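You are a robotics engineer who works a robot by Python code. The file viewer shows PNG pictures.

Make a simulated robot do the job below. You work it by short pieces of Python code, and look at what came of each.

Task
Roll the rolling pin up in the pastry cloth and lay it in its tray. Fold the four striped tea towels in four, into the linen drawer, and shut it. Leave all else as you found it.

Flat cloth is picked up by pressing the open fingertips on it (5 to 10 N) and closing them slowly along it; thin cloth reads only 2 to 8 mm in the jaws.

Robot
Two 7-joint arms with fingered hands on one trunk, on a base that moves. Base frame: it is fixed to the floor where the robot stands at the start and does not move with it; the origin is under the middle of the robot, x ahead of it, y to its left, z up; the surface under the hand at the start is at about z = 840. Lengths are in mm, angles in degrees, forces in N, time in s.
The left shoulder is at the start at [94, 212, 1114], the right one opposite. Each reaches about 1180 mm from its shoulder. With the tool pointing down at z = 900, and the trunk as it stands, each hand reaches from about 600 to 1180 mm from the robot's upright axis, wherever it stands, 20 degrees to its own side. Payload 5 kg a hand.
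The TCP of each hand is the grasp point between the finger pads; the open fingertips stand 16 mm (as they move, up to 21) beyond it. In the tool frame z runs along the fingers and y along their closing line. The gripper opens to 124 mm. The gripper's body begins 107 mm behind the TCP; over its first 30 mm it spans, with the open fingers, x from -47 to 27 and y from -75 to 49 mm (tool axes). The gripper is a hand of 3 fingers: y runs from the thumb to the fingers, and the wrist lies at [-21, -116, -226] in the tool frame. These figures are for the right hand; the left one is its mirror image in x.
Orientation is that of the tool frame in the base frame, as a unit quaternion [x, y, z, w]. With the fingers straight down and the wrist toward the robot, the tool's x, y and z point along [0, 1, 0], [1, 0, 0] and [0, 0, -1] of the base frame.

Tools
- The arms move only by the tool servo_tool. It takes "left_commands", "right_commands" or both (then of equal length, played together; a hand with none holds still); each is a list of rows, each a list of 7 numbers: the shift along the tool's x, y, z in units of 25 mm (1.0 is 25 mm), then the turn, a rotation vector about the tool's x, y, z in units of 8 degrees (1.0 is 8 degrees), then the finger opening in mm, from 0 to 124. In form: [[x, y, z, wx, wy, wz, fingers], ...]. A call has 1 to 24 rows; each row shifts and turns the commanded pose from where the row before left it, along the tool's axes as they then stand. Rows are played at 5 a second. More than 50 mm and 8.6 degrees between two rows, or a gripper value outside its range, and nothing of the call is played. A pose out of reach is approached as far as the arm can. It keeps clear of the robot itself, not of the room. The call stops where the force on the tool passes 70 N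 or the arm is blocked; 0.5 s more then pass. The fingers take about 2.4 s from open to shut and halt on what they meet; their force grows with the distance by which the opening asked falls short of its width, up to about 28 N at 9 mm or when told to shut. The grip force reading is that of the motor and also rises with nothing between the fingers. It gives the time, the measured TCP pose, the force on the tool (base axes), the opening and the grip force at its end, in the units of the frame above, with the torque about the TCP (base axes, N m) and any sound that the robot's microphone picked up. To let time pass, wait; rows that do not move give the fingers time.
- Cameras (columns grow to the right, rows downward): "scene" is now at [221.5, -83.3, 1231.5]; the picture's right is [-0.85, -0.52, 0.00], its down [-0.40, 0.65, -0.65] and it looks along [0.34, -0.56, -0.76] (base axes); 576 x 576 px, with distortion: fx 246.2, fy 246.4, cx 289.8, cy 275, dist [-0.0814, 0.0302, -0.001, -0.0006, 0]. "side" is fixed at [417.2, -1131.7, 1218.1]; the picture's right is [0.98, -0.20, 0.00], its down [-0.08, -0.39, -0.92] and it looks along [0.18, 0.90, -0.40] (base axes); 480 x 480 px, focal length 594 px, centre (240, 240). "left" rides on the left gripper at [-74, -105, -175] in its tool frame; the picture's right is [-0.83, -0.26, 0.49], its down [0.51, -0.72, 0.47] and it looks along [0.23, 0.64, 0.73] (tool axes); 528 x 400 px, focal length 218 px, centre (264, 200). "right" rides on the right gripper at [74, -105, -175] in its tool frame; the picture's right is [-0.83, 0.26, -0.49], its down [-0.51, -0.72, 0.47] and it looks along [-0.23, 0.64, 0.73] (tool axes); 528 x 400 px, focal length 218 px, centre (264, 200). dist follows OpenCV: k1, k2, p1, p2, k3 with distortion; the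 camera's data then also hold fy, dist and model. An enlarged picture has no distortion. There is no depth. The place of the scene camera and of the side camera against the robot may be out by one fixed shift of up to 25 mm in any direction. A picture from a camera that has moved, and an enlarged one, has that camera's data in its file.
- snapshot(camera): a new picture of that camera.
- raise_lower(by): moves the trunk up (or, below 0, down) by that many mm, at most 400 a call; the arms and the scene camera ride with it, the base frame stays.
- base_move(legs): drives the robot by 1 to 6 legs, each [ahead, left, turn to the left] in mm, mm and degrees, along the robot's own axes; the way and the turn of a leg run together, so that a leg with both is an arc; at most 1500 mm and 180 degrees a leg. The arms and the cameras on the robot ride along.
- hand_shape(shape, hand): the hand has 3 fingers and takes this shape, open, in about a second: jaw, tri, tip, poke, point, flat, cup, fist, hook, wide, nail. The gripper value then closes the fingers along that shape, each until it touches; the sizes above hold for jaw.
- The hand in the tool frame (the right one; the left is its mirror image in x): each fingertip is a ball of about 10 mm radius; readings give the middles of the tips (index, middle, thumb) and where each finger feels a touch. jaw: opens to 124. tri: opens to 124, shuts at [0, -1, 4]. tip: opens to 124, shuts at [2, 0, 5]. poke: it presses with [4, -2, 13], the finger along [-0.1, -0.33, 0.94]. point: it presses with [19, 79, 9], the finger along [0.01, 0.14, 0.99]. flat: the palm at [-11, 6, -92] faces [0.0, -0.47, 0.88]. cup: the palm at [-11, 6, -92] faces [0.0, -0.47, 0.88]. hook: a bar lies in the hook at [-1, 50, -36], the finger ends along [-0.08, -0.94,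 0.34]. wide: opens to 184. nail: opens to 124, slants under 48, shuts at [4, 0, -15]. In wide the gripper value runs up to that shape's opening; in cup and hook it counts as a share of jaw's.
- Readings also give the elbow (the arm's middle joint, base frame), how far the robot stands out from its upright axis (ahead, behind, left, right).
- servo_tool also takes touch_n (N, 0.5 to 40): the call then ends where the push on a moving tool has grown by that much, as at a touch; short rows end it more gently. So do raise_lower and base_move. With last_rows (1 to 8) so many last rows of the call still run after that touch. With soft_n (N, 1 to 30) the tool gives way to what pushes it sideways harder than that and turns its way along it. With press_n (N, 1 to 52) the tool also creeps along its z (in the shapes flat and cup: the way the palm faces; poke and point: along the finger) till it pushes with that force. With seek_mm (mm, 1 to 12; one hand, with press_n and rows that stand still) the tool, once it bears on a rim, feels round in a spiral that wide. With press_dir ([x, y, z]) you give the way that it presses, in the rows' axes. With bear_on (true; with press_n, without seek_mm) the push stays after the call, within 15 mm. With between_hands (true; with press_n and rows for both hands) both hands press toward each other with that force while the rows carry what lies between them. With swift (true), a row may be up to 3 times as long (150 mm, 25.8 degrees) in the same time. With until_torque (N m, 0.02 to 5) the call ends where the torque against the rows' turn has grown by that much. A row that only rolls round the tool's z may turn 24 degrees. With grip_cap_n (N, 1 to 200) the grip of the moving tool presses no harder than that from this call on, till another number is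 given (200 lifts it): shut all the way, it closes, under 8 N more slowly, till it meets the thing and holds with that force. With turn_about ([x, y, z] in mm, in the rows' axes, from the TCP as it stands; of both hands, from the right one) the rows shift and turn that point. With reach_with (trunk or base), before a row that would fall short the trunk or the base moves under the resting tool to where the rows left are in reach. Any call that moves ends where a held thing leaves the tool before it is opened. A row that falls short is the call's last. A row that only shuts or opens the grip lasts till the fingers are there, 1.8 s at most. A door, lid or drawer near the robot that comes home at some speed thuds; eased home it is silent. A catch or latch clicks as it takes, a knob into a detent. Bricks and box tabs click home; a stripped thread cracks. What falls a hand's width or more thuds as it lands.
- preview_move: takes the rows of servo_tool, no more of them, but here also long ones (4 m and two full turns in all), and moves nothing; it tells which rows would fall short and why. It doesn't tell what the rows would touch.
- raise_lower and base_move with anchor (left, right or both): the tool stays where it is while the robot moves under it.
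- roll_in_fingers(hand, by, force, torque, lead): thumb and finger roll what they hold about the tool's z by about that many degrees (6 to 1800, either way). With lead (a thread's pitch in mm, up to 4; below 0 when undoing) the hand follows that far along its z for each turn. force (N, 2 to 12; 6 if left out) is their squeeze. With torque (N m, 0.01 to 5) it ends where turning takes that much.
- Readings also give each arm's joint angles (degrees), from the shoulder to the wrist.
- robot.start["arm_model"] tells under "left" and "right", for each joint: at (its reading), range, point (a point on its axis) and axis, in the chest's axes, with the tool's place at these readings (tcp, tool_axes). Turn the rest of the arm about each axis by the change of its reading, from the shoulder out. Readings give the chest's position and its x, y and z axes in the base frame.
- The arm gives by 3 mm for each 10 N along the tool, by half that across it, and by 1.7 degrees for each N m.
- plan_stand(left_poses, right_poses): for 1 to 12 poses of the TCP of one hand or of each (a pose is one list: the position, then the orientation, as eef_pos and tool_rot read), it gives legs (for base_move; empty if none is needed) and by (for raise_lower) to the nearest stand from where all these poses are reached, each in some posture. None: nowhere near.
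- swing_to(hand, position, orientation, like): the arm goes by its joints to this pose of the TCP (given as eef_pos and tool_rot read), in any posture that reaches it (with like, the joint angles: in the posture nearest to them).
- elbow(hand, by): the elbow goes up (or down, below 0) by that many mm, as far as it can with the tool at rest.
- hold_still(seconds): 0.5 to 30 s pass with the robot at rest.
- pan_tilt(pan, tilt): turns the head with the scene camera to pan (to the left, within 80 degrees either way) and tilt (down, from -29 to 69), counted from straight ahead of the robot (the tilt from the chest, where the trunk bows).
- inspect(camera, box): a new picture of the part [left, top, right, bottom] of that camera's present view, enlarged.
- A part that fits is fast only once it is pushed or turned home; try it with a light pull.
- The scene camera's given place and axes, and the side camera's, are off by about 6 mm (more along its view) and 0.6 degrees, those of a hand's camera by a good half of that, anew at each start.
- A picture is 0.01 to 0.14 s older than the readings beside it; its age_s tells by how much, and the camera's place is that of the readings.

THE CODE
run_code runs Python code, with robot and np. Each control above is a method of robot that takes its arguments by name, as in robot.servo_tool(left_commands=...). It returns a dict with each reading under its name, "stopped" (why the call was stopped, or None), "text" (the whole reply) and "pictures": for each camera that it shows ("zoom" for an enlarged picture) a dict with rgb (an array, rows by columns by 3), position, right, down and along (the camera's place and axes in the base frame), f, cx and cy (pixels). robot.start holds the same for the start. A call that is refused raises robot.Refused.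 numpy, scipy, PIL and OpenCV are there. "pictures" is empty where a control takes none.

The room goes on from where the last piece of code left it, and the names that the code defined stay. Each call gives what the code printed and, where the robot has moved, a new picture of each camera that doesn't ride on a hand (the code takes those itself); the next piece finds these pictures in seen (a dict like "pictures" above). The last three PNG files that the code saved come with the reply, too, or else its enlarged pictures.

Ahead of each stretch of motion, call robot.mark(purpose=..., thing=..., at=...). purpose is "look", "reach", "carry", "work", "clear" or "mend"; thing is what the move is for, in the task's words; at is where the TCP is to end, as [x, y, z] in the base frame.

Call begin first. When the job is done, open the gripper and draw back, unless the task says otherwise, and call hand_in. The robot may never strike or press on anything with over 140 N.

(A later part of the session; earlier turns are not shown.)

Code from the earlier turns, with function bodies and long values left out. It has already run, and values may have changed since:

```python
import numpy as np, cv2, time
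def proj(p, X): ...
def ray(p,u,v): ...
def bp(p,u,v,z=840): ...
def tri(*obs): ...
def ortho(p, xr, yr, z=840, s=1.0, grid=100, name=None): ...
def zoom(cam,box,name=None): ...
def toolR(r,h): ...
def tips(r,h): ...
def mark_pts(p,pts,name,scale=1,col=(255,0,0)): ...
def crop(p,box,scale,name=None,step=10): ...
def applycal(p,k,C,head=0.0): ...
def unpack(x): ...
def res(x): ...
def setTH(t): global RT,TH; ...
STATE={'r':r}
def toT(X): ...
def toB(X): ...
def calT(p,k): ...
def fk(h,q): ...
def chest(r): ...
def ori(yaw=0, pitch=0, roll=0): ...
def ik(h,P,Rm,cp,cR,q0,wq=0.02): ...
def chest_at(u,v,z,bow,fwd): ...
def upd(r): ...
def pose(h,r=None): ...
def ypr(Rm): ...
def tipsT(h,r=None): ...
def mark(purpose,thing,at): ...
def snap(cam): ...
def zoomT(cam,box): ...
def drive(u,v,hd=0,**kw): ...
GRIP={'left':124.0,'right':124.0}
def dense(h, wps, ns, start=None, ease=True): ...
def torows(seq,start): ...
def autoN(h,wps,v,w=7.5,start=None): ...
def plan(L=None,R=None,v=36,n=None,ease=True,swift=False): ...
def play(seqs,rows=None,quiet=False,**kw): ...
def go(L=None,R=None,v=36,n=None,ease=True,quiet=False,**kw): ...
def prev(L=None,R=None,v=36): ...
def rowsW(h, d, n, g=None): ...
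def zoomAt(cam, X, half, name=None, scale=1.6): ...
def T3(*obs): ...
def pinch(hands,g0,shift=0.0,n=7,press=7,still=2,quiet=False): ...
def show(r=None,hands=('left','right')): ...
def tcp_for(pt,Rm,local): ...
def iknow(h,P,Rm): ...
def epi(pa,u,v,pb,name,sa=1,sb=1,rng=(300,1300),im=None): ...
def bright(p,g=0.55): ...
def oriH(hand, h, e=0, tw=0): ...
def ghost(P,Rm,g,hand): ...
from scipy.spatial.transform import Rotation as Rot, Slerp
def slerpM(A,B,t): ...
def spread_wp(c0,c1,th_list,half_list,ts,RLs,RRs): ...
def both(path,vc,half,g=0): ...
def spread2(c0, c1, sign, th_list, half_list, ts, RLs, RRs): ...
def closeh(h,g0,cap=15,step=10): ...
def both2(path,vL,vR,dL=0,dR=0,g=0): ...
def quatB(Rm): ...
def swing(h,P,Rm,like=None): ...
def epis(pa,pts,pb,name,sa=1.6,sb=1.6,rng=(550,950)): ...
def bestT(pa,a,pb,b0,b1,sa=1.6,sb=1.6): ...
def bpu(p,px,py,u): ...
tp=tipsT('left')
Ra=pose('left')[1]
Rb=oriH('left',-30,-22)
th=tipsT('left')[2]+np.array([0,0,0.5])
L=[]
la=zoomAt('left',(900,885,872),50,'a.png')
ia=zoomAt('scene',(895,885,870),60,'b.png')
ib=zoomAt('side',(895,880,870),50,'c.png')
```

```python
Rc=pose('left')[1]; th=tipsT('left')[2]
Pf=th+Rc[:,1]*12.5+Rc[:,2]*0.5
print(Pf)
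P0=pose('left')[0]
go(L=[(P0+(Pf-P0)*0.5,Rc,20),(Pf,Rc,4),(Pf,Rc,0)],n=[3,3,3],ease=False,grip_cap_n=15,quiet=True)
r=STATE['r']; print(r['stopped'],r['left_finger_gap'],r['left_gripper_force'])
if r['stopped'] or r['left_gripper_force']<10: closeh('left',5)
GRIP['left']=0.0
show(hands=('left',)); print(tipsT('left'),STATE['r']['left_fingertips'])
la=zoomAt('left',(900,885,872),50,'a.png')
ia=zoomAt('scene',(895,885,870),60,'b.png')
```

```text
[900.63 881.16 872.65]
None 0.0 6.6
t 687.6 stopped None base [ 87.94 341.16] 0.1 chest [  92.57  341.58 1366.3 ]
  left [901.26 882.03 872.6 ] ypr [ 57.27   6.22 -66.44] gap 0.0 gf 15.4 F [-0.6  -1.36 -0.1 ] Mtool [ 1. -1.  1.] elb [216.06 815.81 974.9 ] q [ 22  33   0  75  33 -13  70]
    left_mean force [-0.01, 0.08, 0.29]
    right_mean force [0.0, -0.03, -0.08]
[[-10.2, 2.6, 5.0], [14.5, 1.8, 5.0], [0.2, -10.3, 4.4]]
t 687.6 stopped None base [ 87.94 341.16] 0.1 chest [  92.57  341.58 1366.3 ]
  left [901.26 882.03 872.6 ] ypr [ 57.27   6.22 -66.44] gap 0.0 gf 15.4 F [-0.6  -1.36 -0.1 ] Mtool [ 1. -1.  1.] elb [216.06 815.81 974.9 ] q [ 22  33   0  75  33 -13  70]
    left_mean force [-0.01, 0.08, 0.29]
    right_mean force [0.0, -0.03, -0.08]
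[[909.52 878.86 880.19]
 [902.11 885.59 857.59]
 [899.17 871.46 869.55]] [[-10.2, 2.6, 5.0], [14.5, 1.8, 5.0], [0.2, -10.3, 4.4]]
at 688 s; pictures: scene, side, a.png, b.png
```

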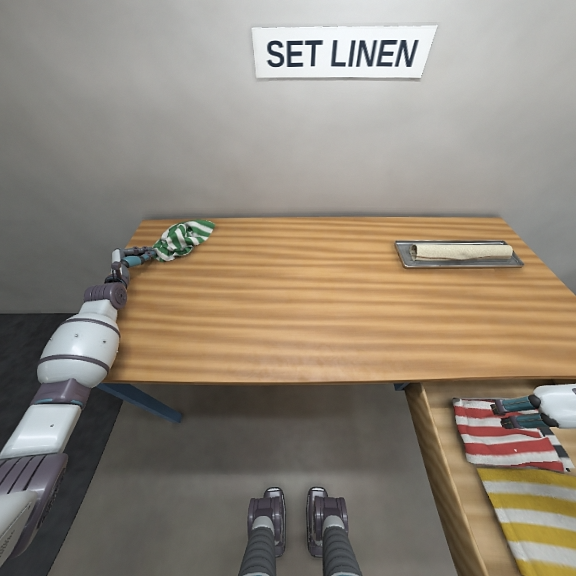

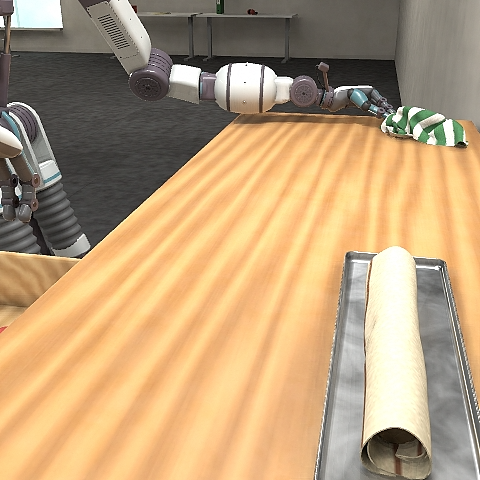

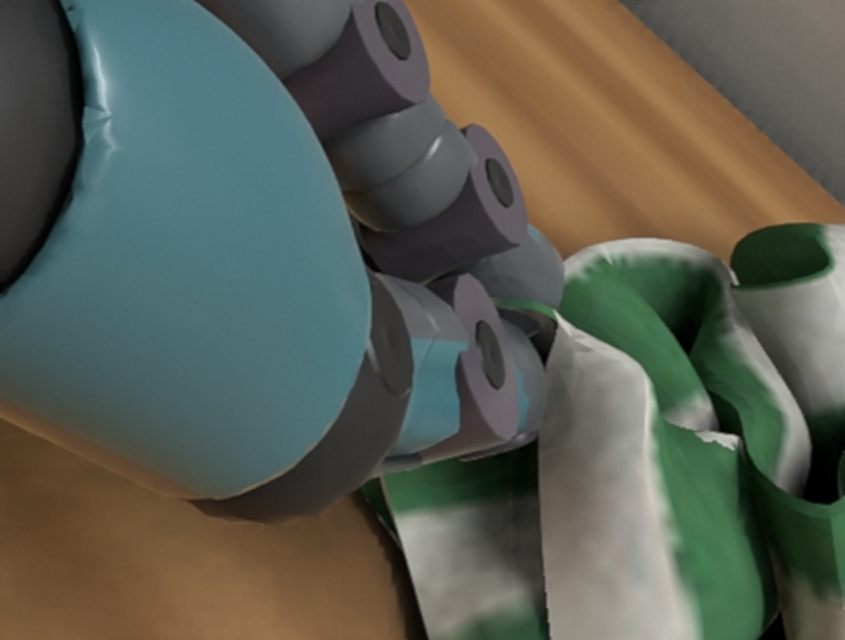

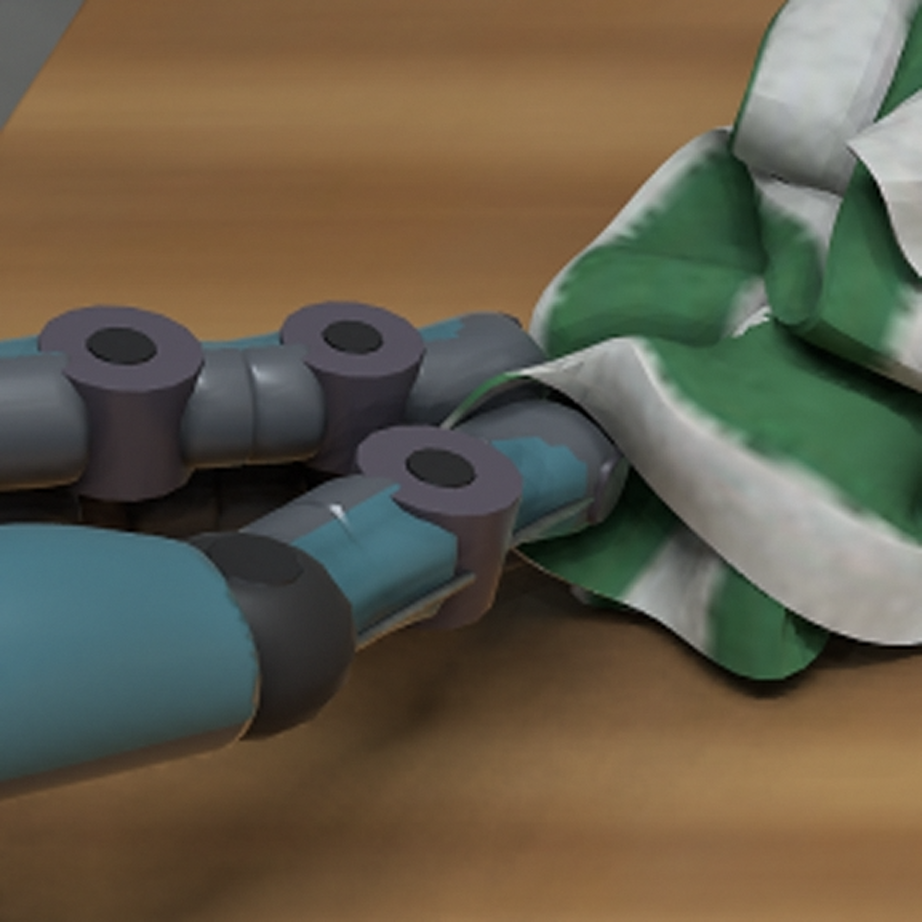

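```python
mark('carry','green striped tea towel (lift it by its corner)',(755,420,1425))
Rc=pose('left')[1]
Rh=ori(-25,28)
go(L=[(np.array([893,878,905.]),slerpM(Rc,Rh,0.08),0),(np.array([882,868,950.]),slerpM(Rc,Rh,0.22),0)],n=[3,4])
print(STATE['r']['left_fingertips'])
P=pose('left')[0]
la=zoomAt('left',P+np.array([10,0,-20]),80,'a.png')
ia=zoomAt('scene',P+np.array([10,0,-30]),100,'b.png')
```

```text
t 689.6 stopped None base [ 87.94 341.16] 0.1 chest [  92.21  341.64 1366.8 ]
  left [882.21 867.53 949.8 ] ypr [ 43.42  18.06 -56.47] gap 0.0 gf 14.7 F [ 0.51  0.34 -0.3 ] Mtool [ 1. -0.  2.] elb [ 201.22  906.19 1053.  ] q [ 21  49 -10  84  36 -12  68]
[[-10.2, 2.6, 5.0], [14.5, 1.8, 5.0], [0.2, -10.3, 4.4]]
at 690 s; pictures: scene, side, a.png, b.png
```

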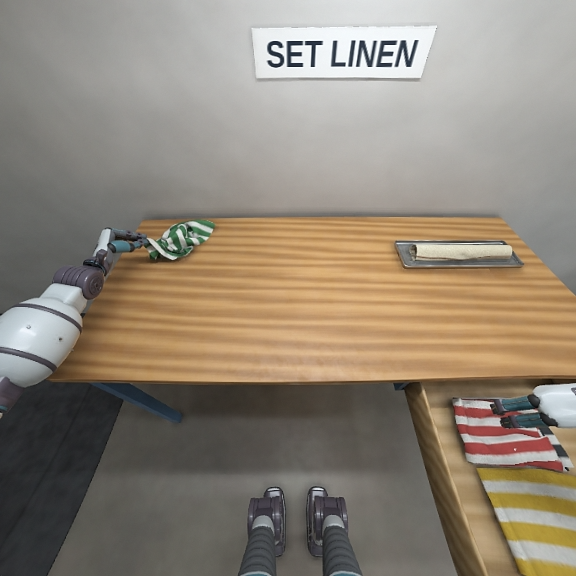

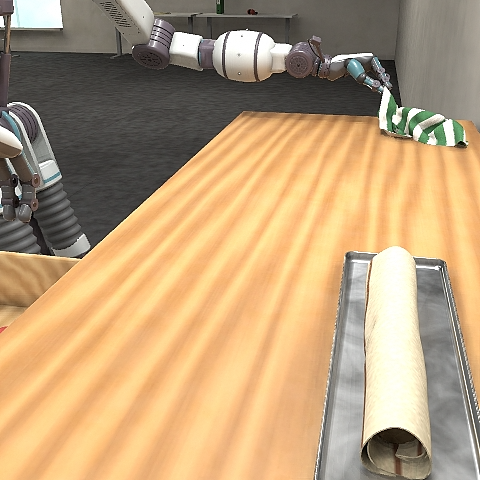

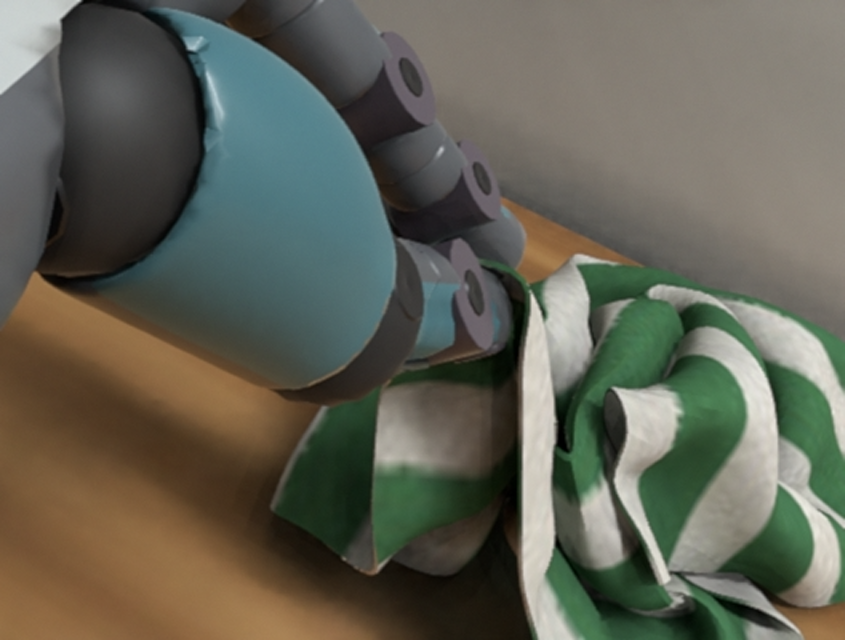

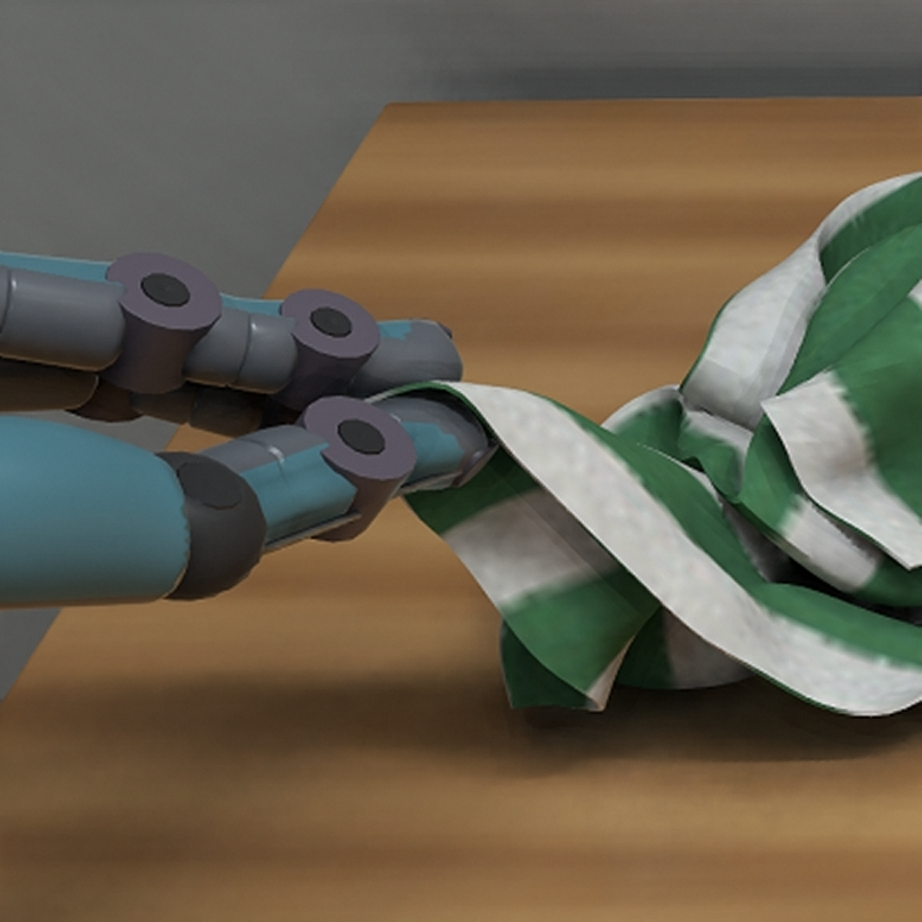

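```python
Rc=pose('left')[1]
Rh=ori(0,27,-35)
L=[(np.array([865,830,1080.]),slerpM(Rc,Rh,0.45),0),(np.array([820,690,1290.]),slerpM(Rc,Rh,0.85),0),(np.array([770,500,1405.]),Rh,0),(np.array([755,420,1425.]),Rh,0)]
prev(L=L); print(iknow('left',L[-1][0],Rh))
```

```text
every row is in reach
left [ 755.  420. 1425.] q [ 73.  42. -30. 125.  50. -75.  64.] err 0.0 elbow [ 451.  859. 1216.] wrist [ 574.  567. 1526.]
[ 73.04  41.78 -30.23 124.92  50.42 -74.5   64.25]
at 694 s; pictures: scene, side
```

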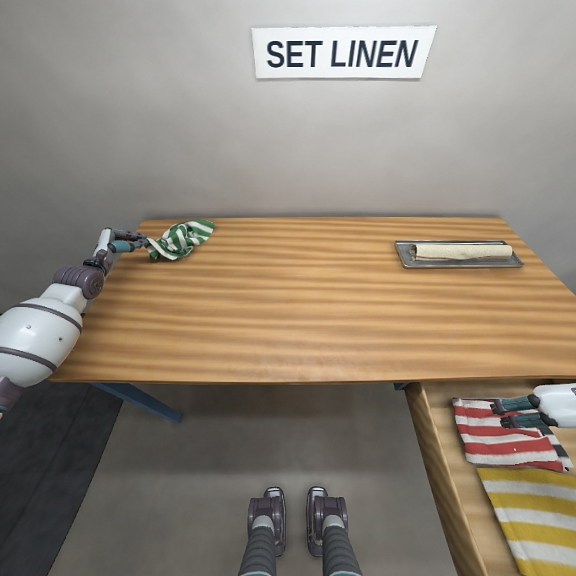

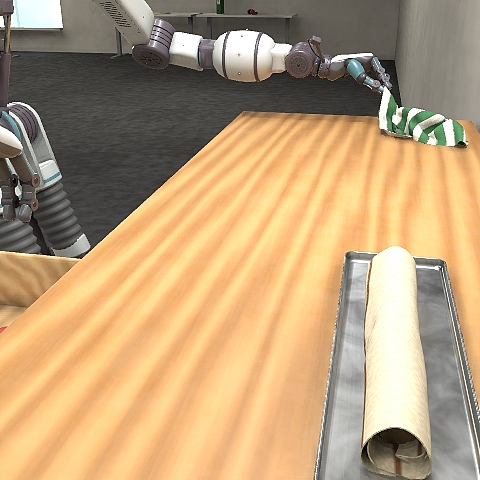

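```python
Rh=ori(10,27,-35)
L=[(np.array([865,830,1080.]),slerpM(Rc,Rh,0.45),0),(np.array([820,690,1290.]),slerpM(Rc,Rh,0.85),0),(np.array([770,500,1415.]),Rh,0),(np.array([755,420,1440.]),Rh,0)]
go(L=L,n=[5,7,7,5])
upd(robot.hold_still(seconds=1.5))
a=zoomAt('scene',(755,420,1150),330,'a.png')
b=zoomAt('side',(755,420,1100),300,'b.png')
c=snap('left'); mark_pts(c,[],'c.png',scale=1.8)
```

```text
t 702.7 stopped None base [ 87.94 341.16] 0.1 chest [  92.25  341.55 1366.7 ]
  left [ 753.65  422.9  1443.4 ] ypr [  9.8   26.92 -35.23] gap 0.0 gf 15.3 F [-0.21 -0.75 -0.3 ] Mtool [ 0.  0. -1.] elb [ 462.9   864.74 1258.6 ] q [ 80  43 -37 127  44 -81  76]
at 706 s; pictures: scene, side, a.png, b.png, c.png
```

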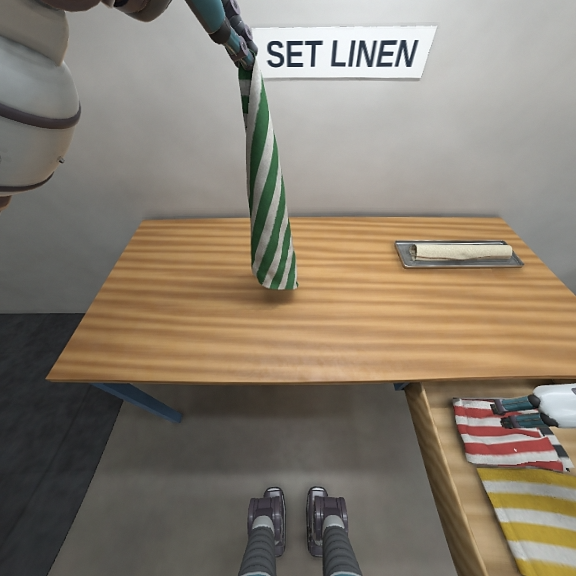

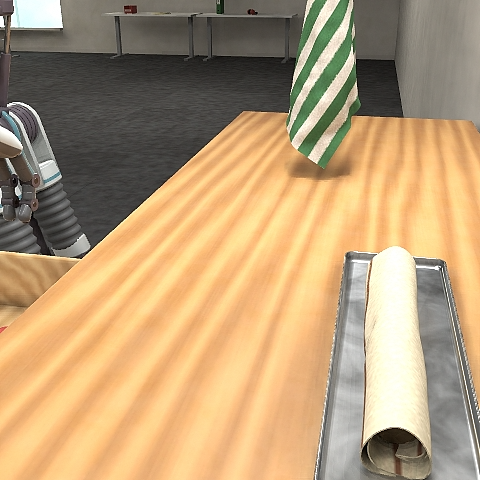

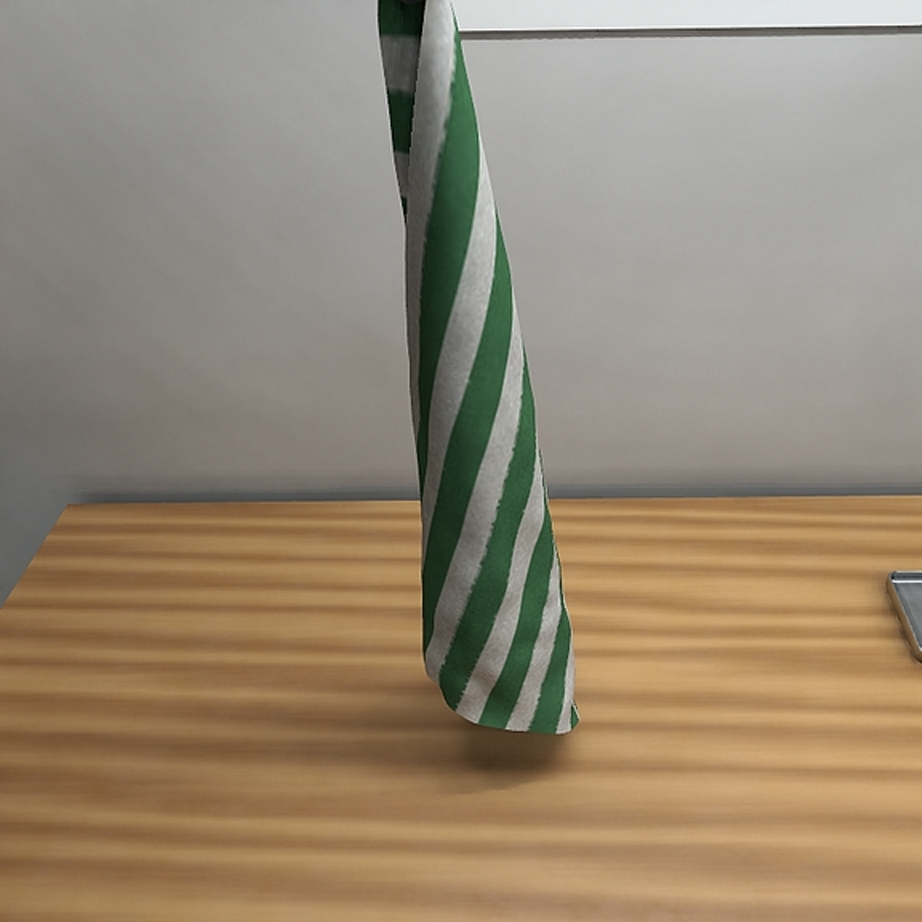

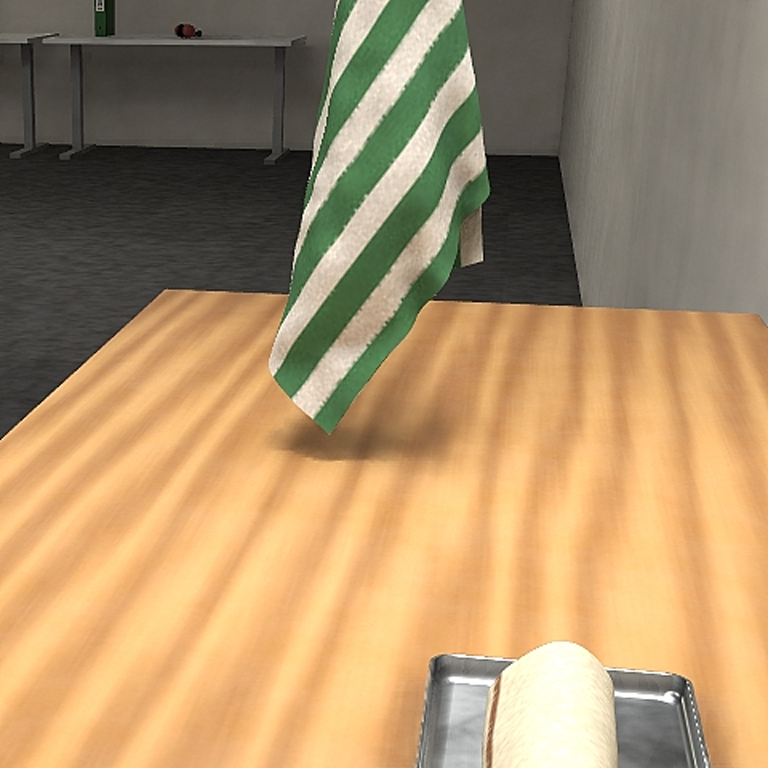

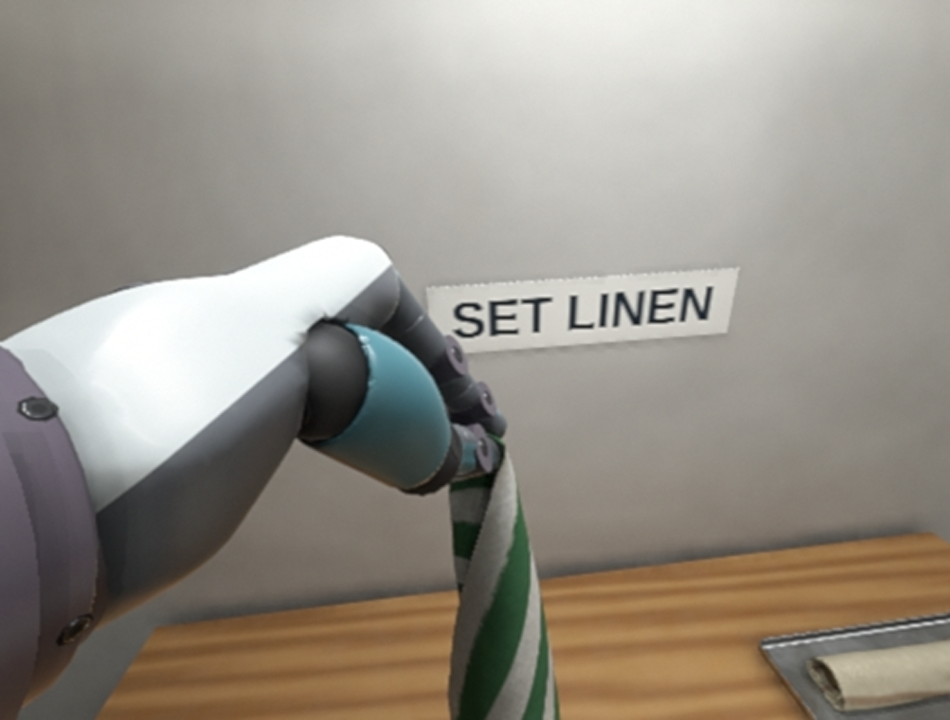

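```python
ax=np.array([np.sin(np.radians(35)),0,np.cos(np.radians(35))])
def twistof(Rm,a=ax):
    w=Rm@a; d=np.array([0,0,-1.]); c=np.cross(w,d); s=np.linalg.norm(c); ang=np.arctan2(s,w@d)
    S=Rot.from_rotvec(c/max(s,1e-9)*ang).as_matrix(); y=S@Rm[:,1]
    return np.degrees(np.arctan2(y[1],y[0])),np.degrees(ang)
print('now',twistof(pose('left')[1]))
cp,cR=chest(STATE['r']); qn=np.array(STATE['r']['left_joint angles'])
P=np.array([770,450,1440.])
res=[]
for h in (-10,10,30,50):
  for e in (-30,0,25):
    q=qn.copy()
    for tw in (0,-30,-60,-90,-120):
        Rm=oriH('left',h,e,tw)
        q,err,pts=ik('left',P,Rm,cp,cR,q)
        t,sw=twistof(Rm)
        if t<-60: t+=360
        if err<1 and t>130: print(h,e,tw,'twist %.0f swing %.0f'%(t,sw),np.round(q),'elb',np.round(pts[3]),'wr',np.round(pts[5]))
```

```text
now (np.float64(9.743430741779514), np.float64(26.92195450583355))
10 0 -60 twist 133 swing 73 [  60.  -22.  -16.  119.  -54. -115.  151.] elb [ 465.  366. 1098.] wr [ 561.  336. 1530.]
30 0 -30 twist 136 swing 60 [  61.  -17.  -26.  105.  -81. -115.  141.] elb [ 476.  396. 1094.] wr [ 630.  241. 1479.]
30 25 -30 twist 130 swing 84 [  62.    1.  -43.  107.  -75. -115.  163.] elb [ 500.  541. 1081.] wr [ 634.  243. 1380.]
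50 0 0 twist 140 swing 55 [  62.  -15.  -28.   91. -105. -115.  122.] elb [ 486.  410. 1100.] wr [ 714.  203. 1419.]
50 25 0 twist 140 swing 80 [  63.   -1.  -42.   90. -104. -115.  136.] elb [ 502.  519. 1087.] wr [ 733.  226. 1325.]
50 25 -30 twist 150 swing 84 [  61.  -10.  -34.   92.  -97. -115.  163.] elb [ 491.  455. 1086.] wr [ 713.  209. 1380.]
at 706 s; pictures: none, as the robot has not moved
```

```python
P=np.array([755,420,1440.])
for y in (-70,-85,-100,-115):
  for p in (25,40):
    for rl in (-20,0,15):
        Rm=ori(y,p,rl); q,err,pts=ik('left',P,Rm,cp,cR,qn); t,sw=twistof(Rm)
        print(y,p,rl,'twist %.0f swing %.0f'%(t,sw),np.round(q),round(err,1))
b=zoomAt('side',(790,420,1000),110,'b.png')
```

```text
-70 25 -20 twist -67 swing 29 [ 78.  21. -14.  89.  98. -98.  -8.] 0.0
-70 25 0 twist -62 swing 42 [ 78.  29. -21. 101.  90. -87. -12.] 0.0
-70 25 15 twist -58 swing 54 [ 80.  36. -28. 110.  82. -78. -11.] 0.0
-70 40 -20 twist -65 swing 42 [ 70.  18.  -6.  93.  99. -91. -14.] 0.0
-70 40 0 twist -57 swing 51 [ 69.  28. -13. 105.  91. -78. -15.] 0.0
-70 40 15 twist -51 swing 61 [ 70.  37. -21. 114.  82. -64. -12.] 0.0
-85 25 -20 twist -82 swing 29 [  81.   15.  -12.   79.  102. -110.  -18.] 0.0
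-85 25 0 twist -77 swing 42 [ 79.  22. -16.  92.  96. -98. -24.] 0.0
-85 25 15 twist -73 swing 54 [ 77.  29. -20. 102.  91. -87. -27.] 0.0
-85 40 -20 twist -80 swing 42 [  74.   12.   -3.   81.  105. -104.  -21.] 0.0
-85 40 0 twist -72 swing 51 [ 71.  19.  -7.  95.  98. -91. -27.] 0.0
-85 40 15 twist -66 swing 61 [ 68.  26. -11. 105.  92. -79. -29.] 0.0
-100 25 -20 twist -97 swing 29 [  86.   15.  -20.   68.  114. -115.  -28.] 0.0
-100 25 0 twist -92 swing 42 [  81.   16.  -12.   83.  101. -109.  -34.] 0.0
-100 25 15 twist -88 swing 54 [ 78.  21. -14.  93.  97. -99. -39.] 0.0
-100 40 -20 twist -95 swing 42 [  79.    8.   -4.   70.  111. -115.  -27.] 0.0
-100 40 0 twist -87 swing 51 [  75.   13.   -4.   84.  104. -104.  -34.] 0.0
-100 40 15 twist -81 swing 61 [ 71.  17.  -5.  95. 100. -93. -39.] 0.0
-115 25 -20 twist -112 swing 29 [  98.   21.  -48.   58.  137. -115.  -45.] 0.0
-115 25 0 twist -107 swing 42 [  86.   15.  -18.   73.  111. -115.  -44.] 0.0
-115 25 15 twist -103 swing 54 [  80.   15.  -10.   84.  102. -110.  -48.] 0.0
-115 40 -20 twist -110 swing 42 [  88.   17.  -30.   58.  136. -115.  -41.] 0.0
-115 40 0 twist -102 swing 51 [  79.    9.   -4.   73.  110. -115.  -40.] 0.0
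-115 40 15 twist -96 swing 61 [  75.   11.   -2.   84.  105. -106.  -45.] 0.0
at 709 s; pictures: b.png
```

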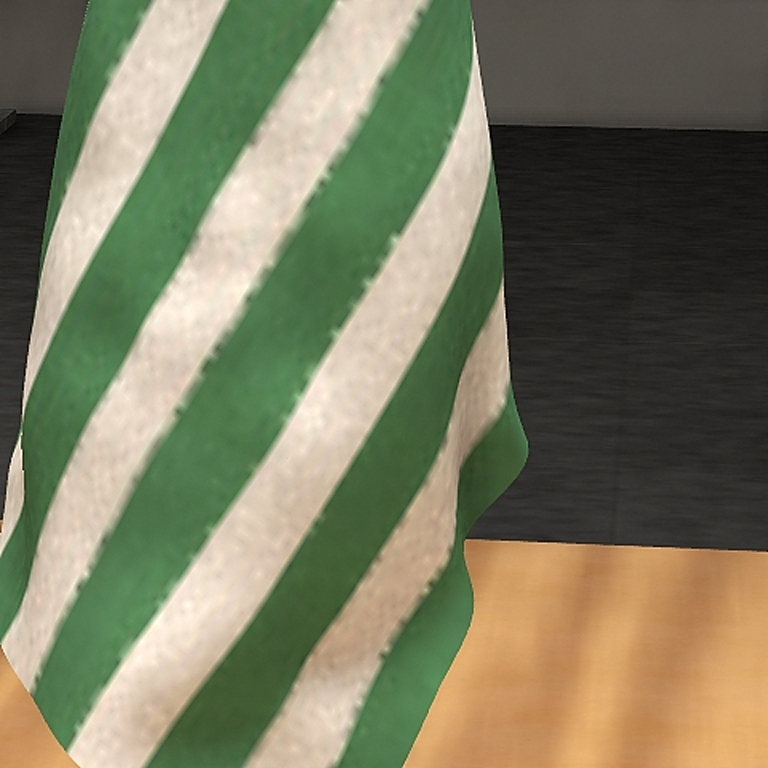

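```python
a=zoomAt('scene',(755,400,1130),330,'a.png')
b=zoomAt('side',(755,420,1080),260,'b.png')
c=zoomAt('left',(755,410,1250),260,'c.png')
```

```text
at 711 s; pictures: a.png, b.png, c.png
```

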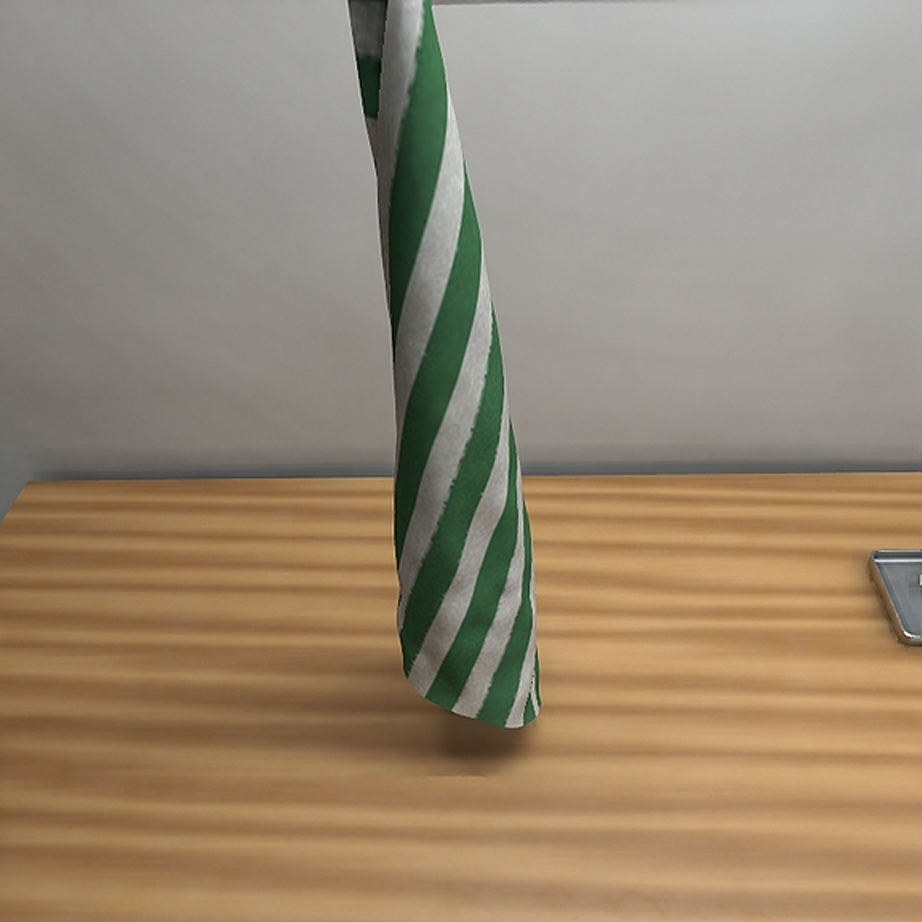

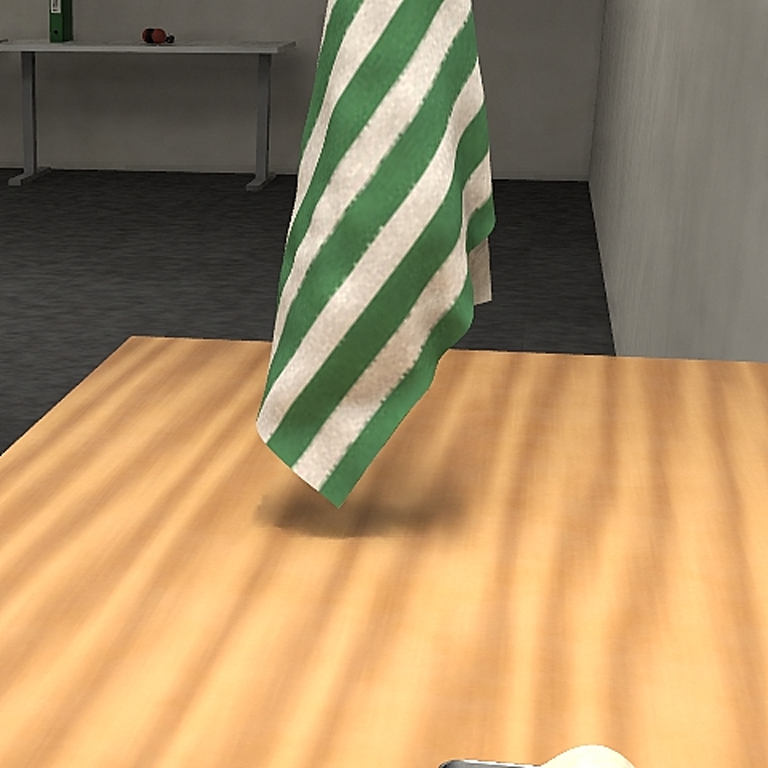

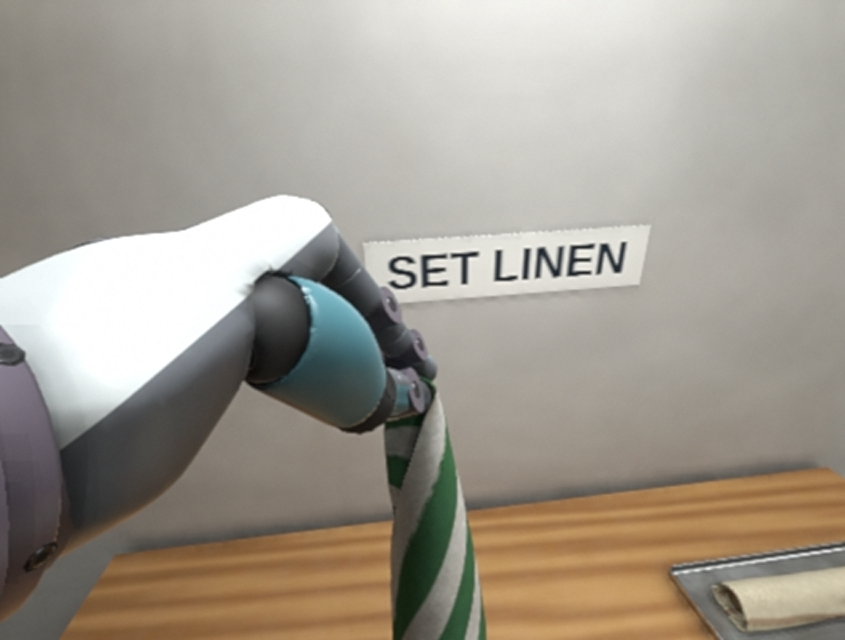

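```python
RL0=pose('left')[1]; RR0=pose('right')[1]
Rt=ori(-102,28,3)
L=[(np.array([755,422,1442.]),slerpM(RL0,Rt,0.5),0),(np.array([755,425,1442.]),Rt,0)]
R=[(np.array([440,-110,1000.]),ori(70,4),48),(np.array([580,-20,1050.]),ori(40,8,15),40)]
prev(L=L,R=R)
mark('work','green striped tea towel (turn its second corner toward the right hand)',(755,425,1442))
go(L=L,R=R,n=[10,10])
upd(robot.hold_still(seconds=2.0))
a=zoomAt('scene',(755,400,1130),330,'a.png')
b=zoomAt('side',(755,420,1080),260,'b.png')
```

```text
every row is in reach
t 715.5 stopped None base [ 87.98 341.07] 0.1 chest [  90.73  341.53 1367.  ]
  left [ 754.52  425.37 1440.2 ] ypr [-101.65   28.35    2.72] gap 0.0 gf 14.7 F [-0.3   0.19 -0.5 ] Mtool [-2. -3. -2.] elb [ 523.6   780.77 1281.6 ] q [ 86  30 -32  83 119 -92 -42]
  right [ 581.08  -19.76 1048.9 ] ypr [39.89  7.82 15.11] gap 40.7 gf 0.1 F [-0.01 -0.22  0.3 ] Mtool [-0.  2. -2.] elb [ 132.15 -353.84 1356.7 ] q [ 87  92 -92 120 116 -37 -27]
at 718 s; pictures: scene, side, a.png, b.png
```

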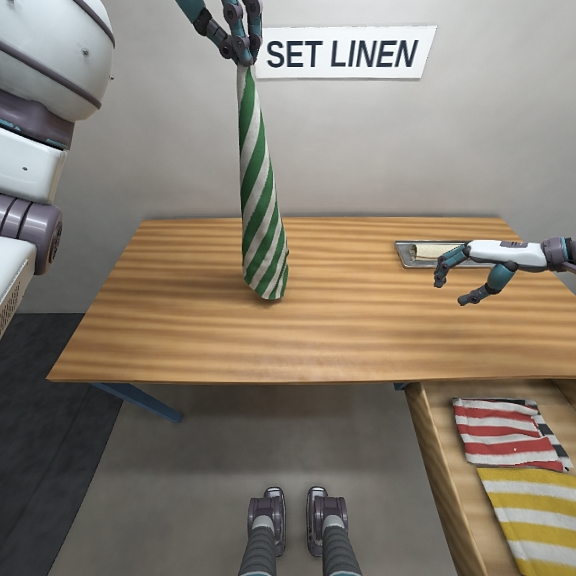

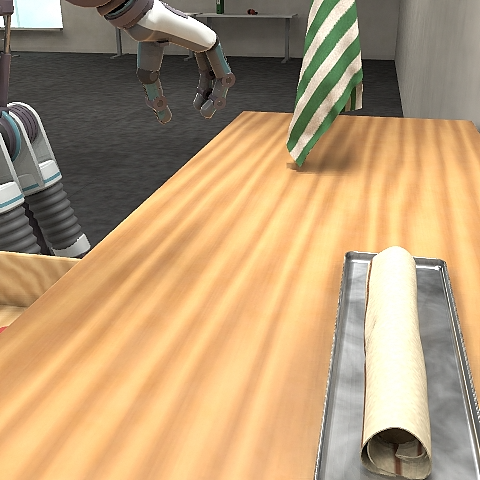

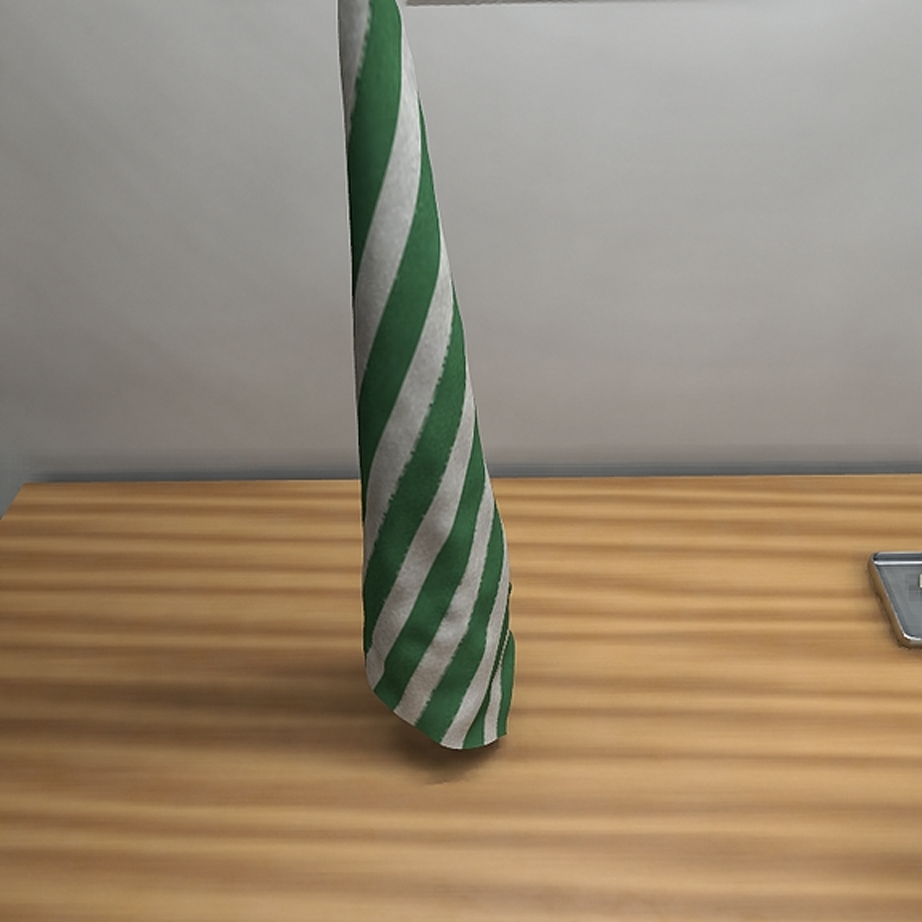

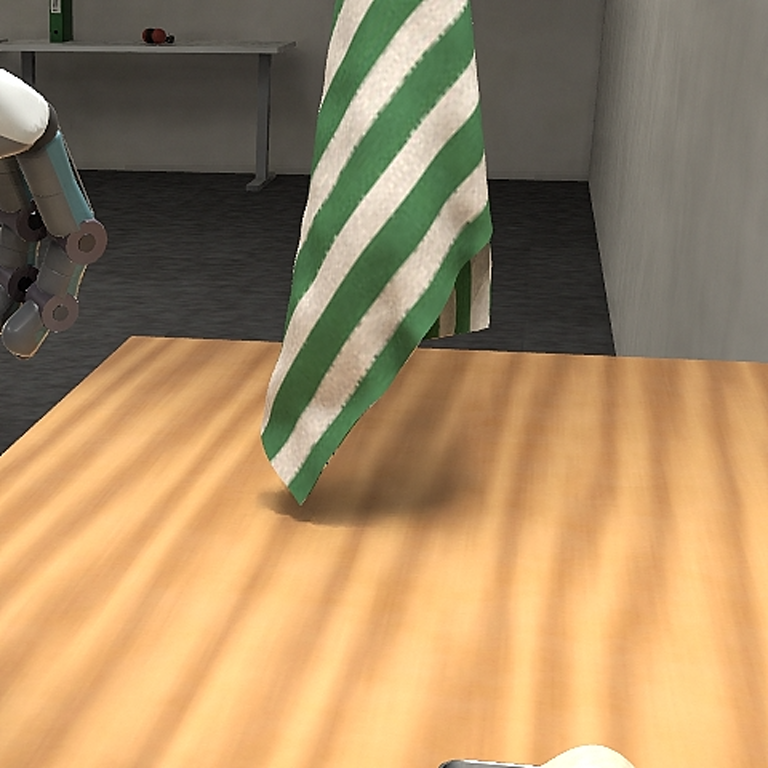

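```python
print(T3((a,1.6,506,735),(b,1.6,303,505)))
P=pose('left')[0]
c=zoomAt('scene',P+np.array([0,0,-25]),70,'a.png')
d=zoomAt('left',P+np.array([0,0,-25]),80,'b.png')
e=snap('right'); mark_pts(e,[],'c.png',scale=1.8)
print(STATE['r']['left_fingertips'])
```

```text
(array([712.85, 375.37, 852.14]), array([0., 0.]))
[[-9.4, 2.5, 5.2], [15.7, 2.8, 4.5], [2.2, -8.8, 4.5]]
at 720 s; pictures: a.png, b.png, c.png
```

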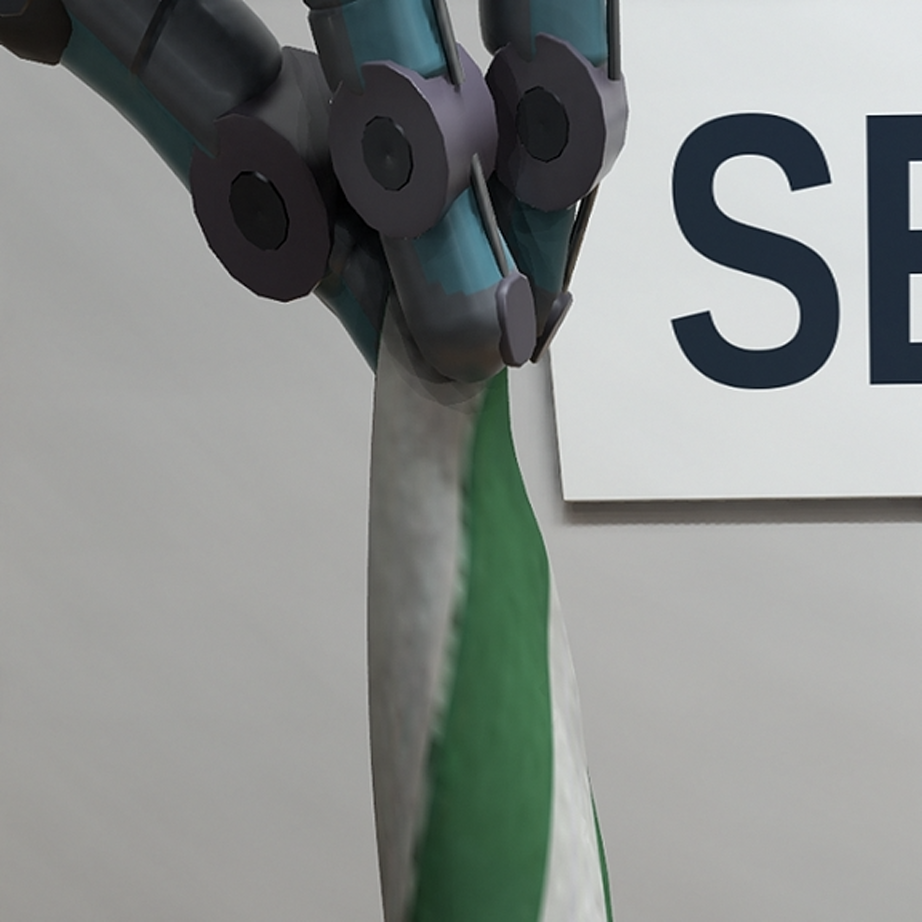

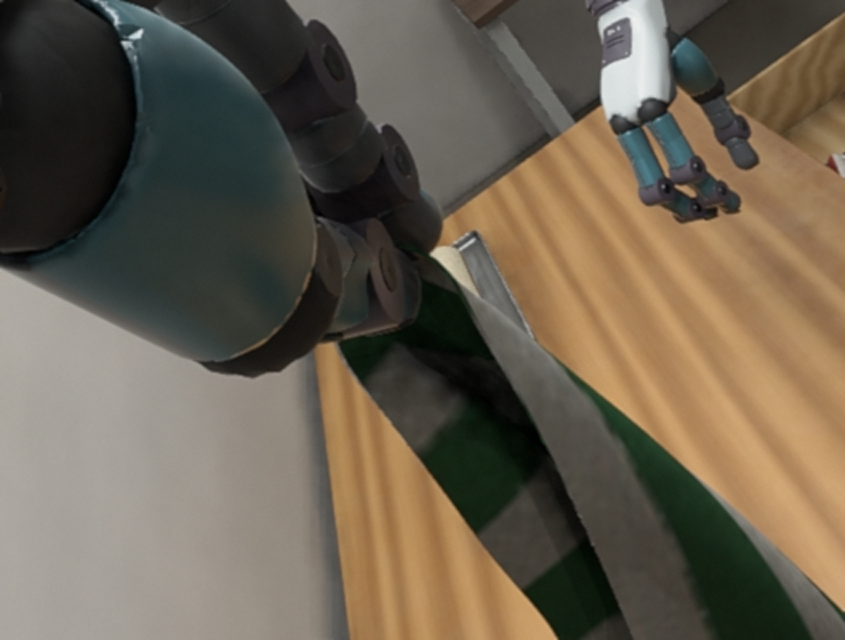

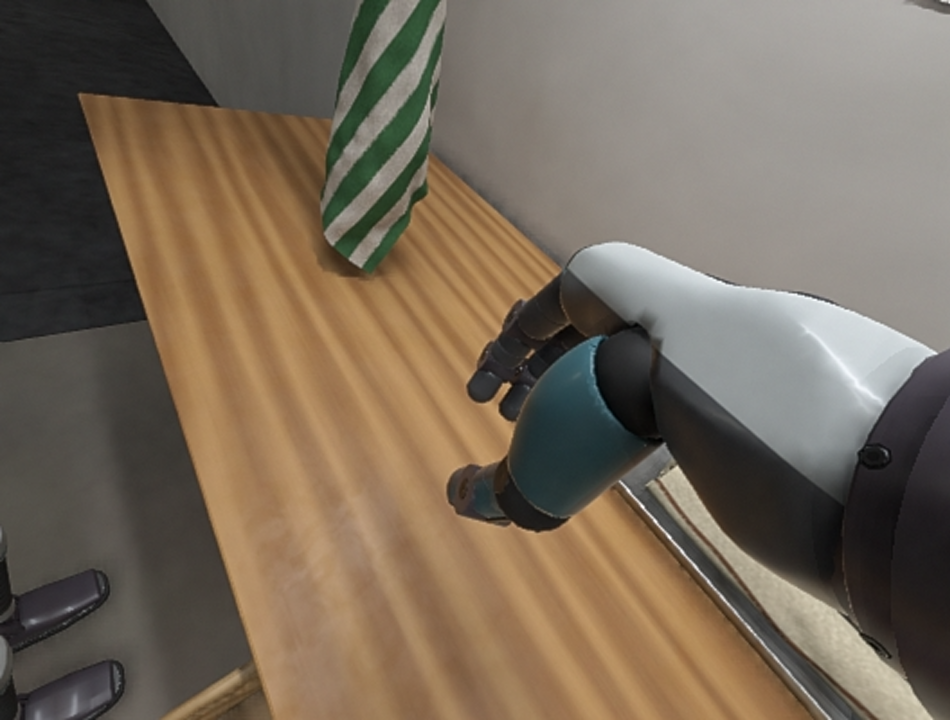

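```python
go(L=[(np.array([755,425,1487.]),ori(-108,29,3),0)],n=[4])
upd(robot.hold_still(seconds=3.0))
a=zoomAt('scene',(755,400,1150),330,'a.png')
b=zoomAt('side',(755,420,1080),260,'b.png')
e=zoomAt('right',(755,400,1050),220,'c.png')
```

```text
t 721.7 stopped None base [ 87.94 341.16] 0.1 chest [  90.74  341.75 1366.6 ]
  left [ 755.96  422.62 1488.5 ] ypr [-107.94   28.53    3.31] gap 0.0 gf 14.4 F [-0.82 -0.37 -0.3 ] Mtool [-1.  3. -2.] elb [ 546.16  753.7  1319.5 ] q [ 92  27 -32  76 122 -98 -45]
at 725 s; pictures: scene, side, a.png, b.png, c.png
```

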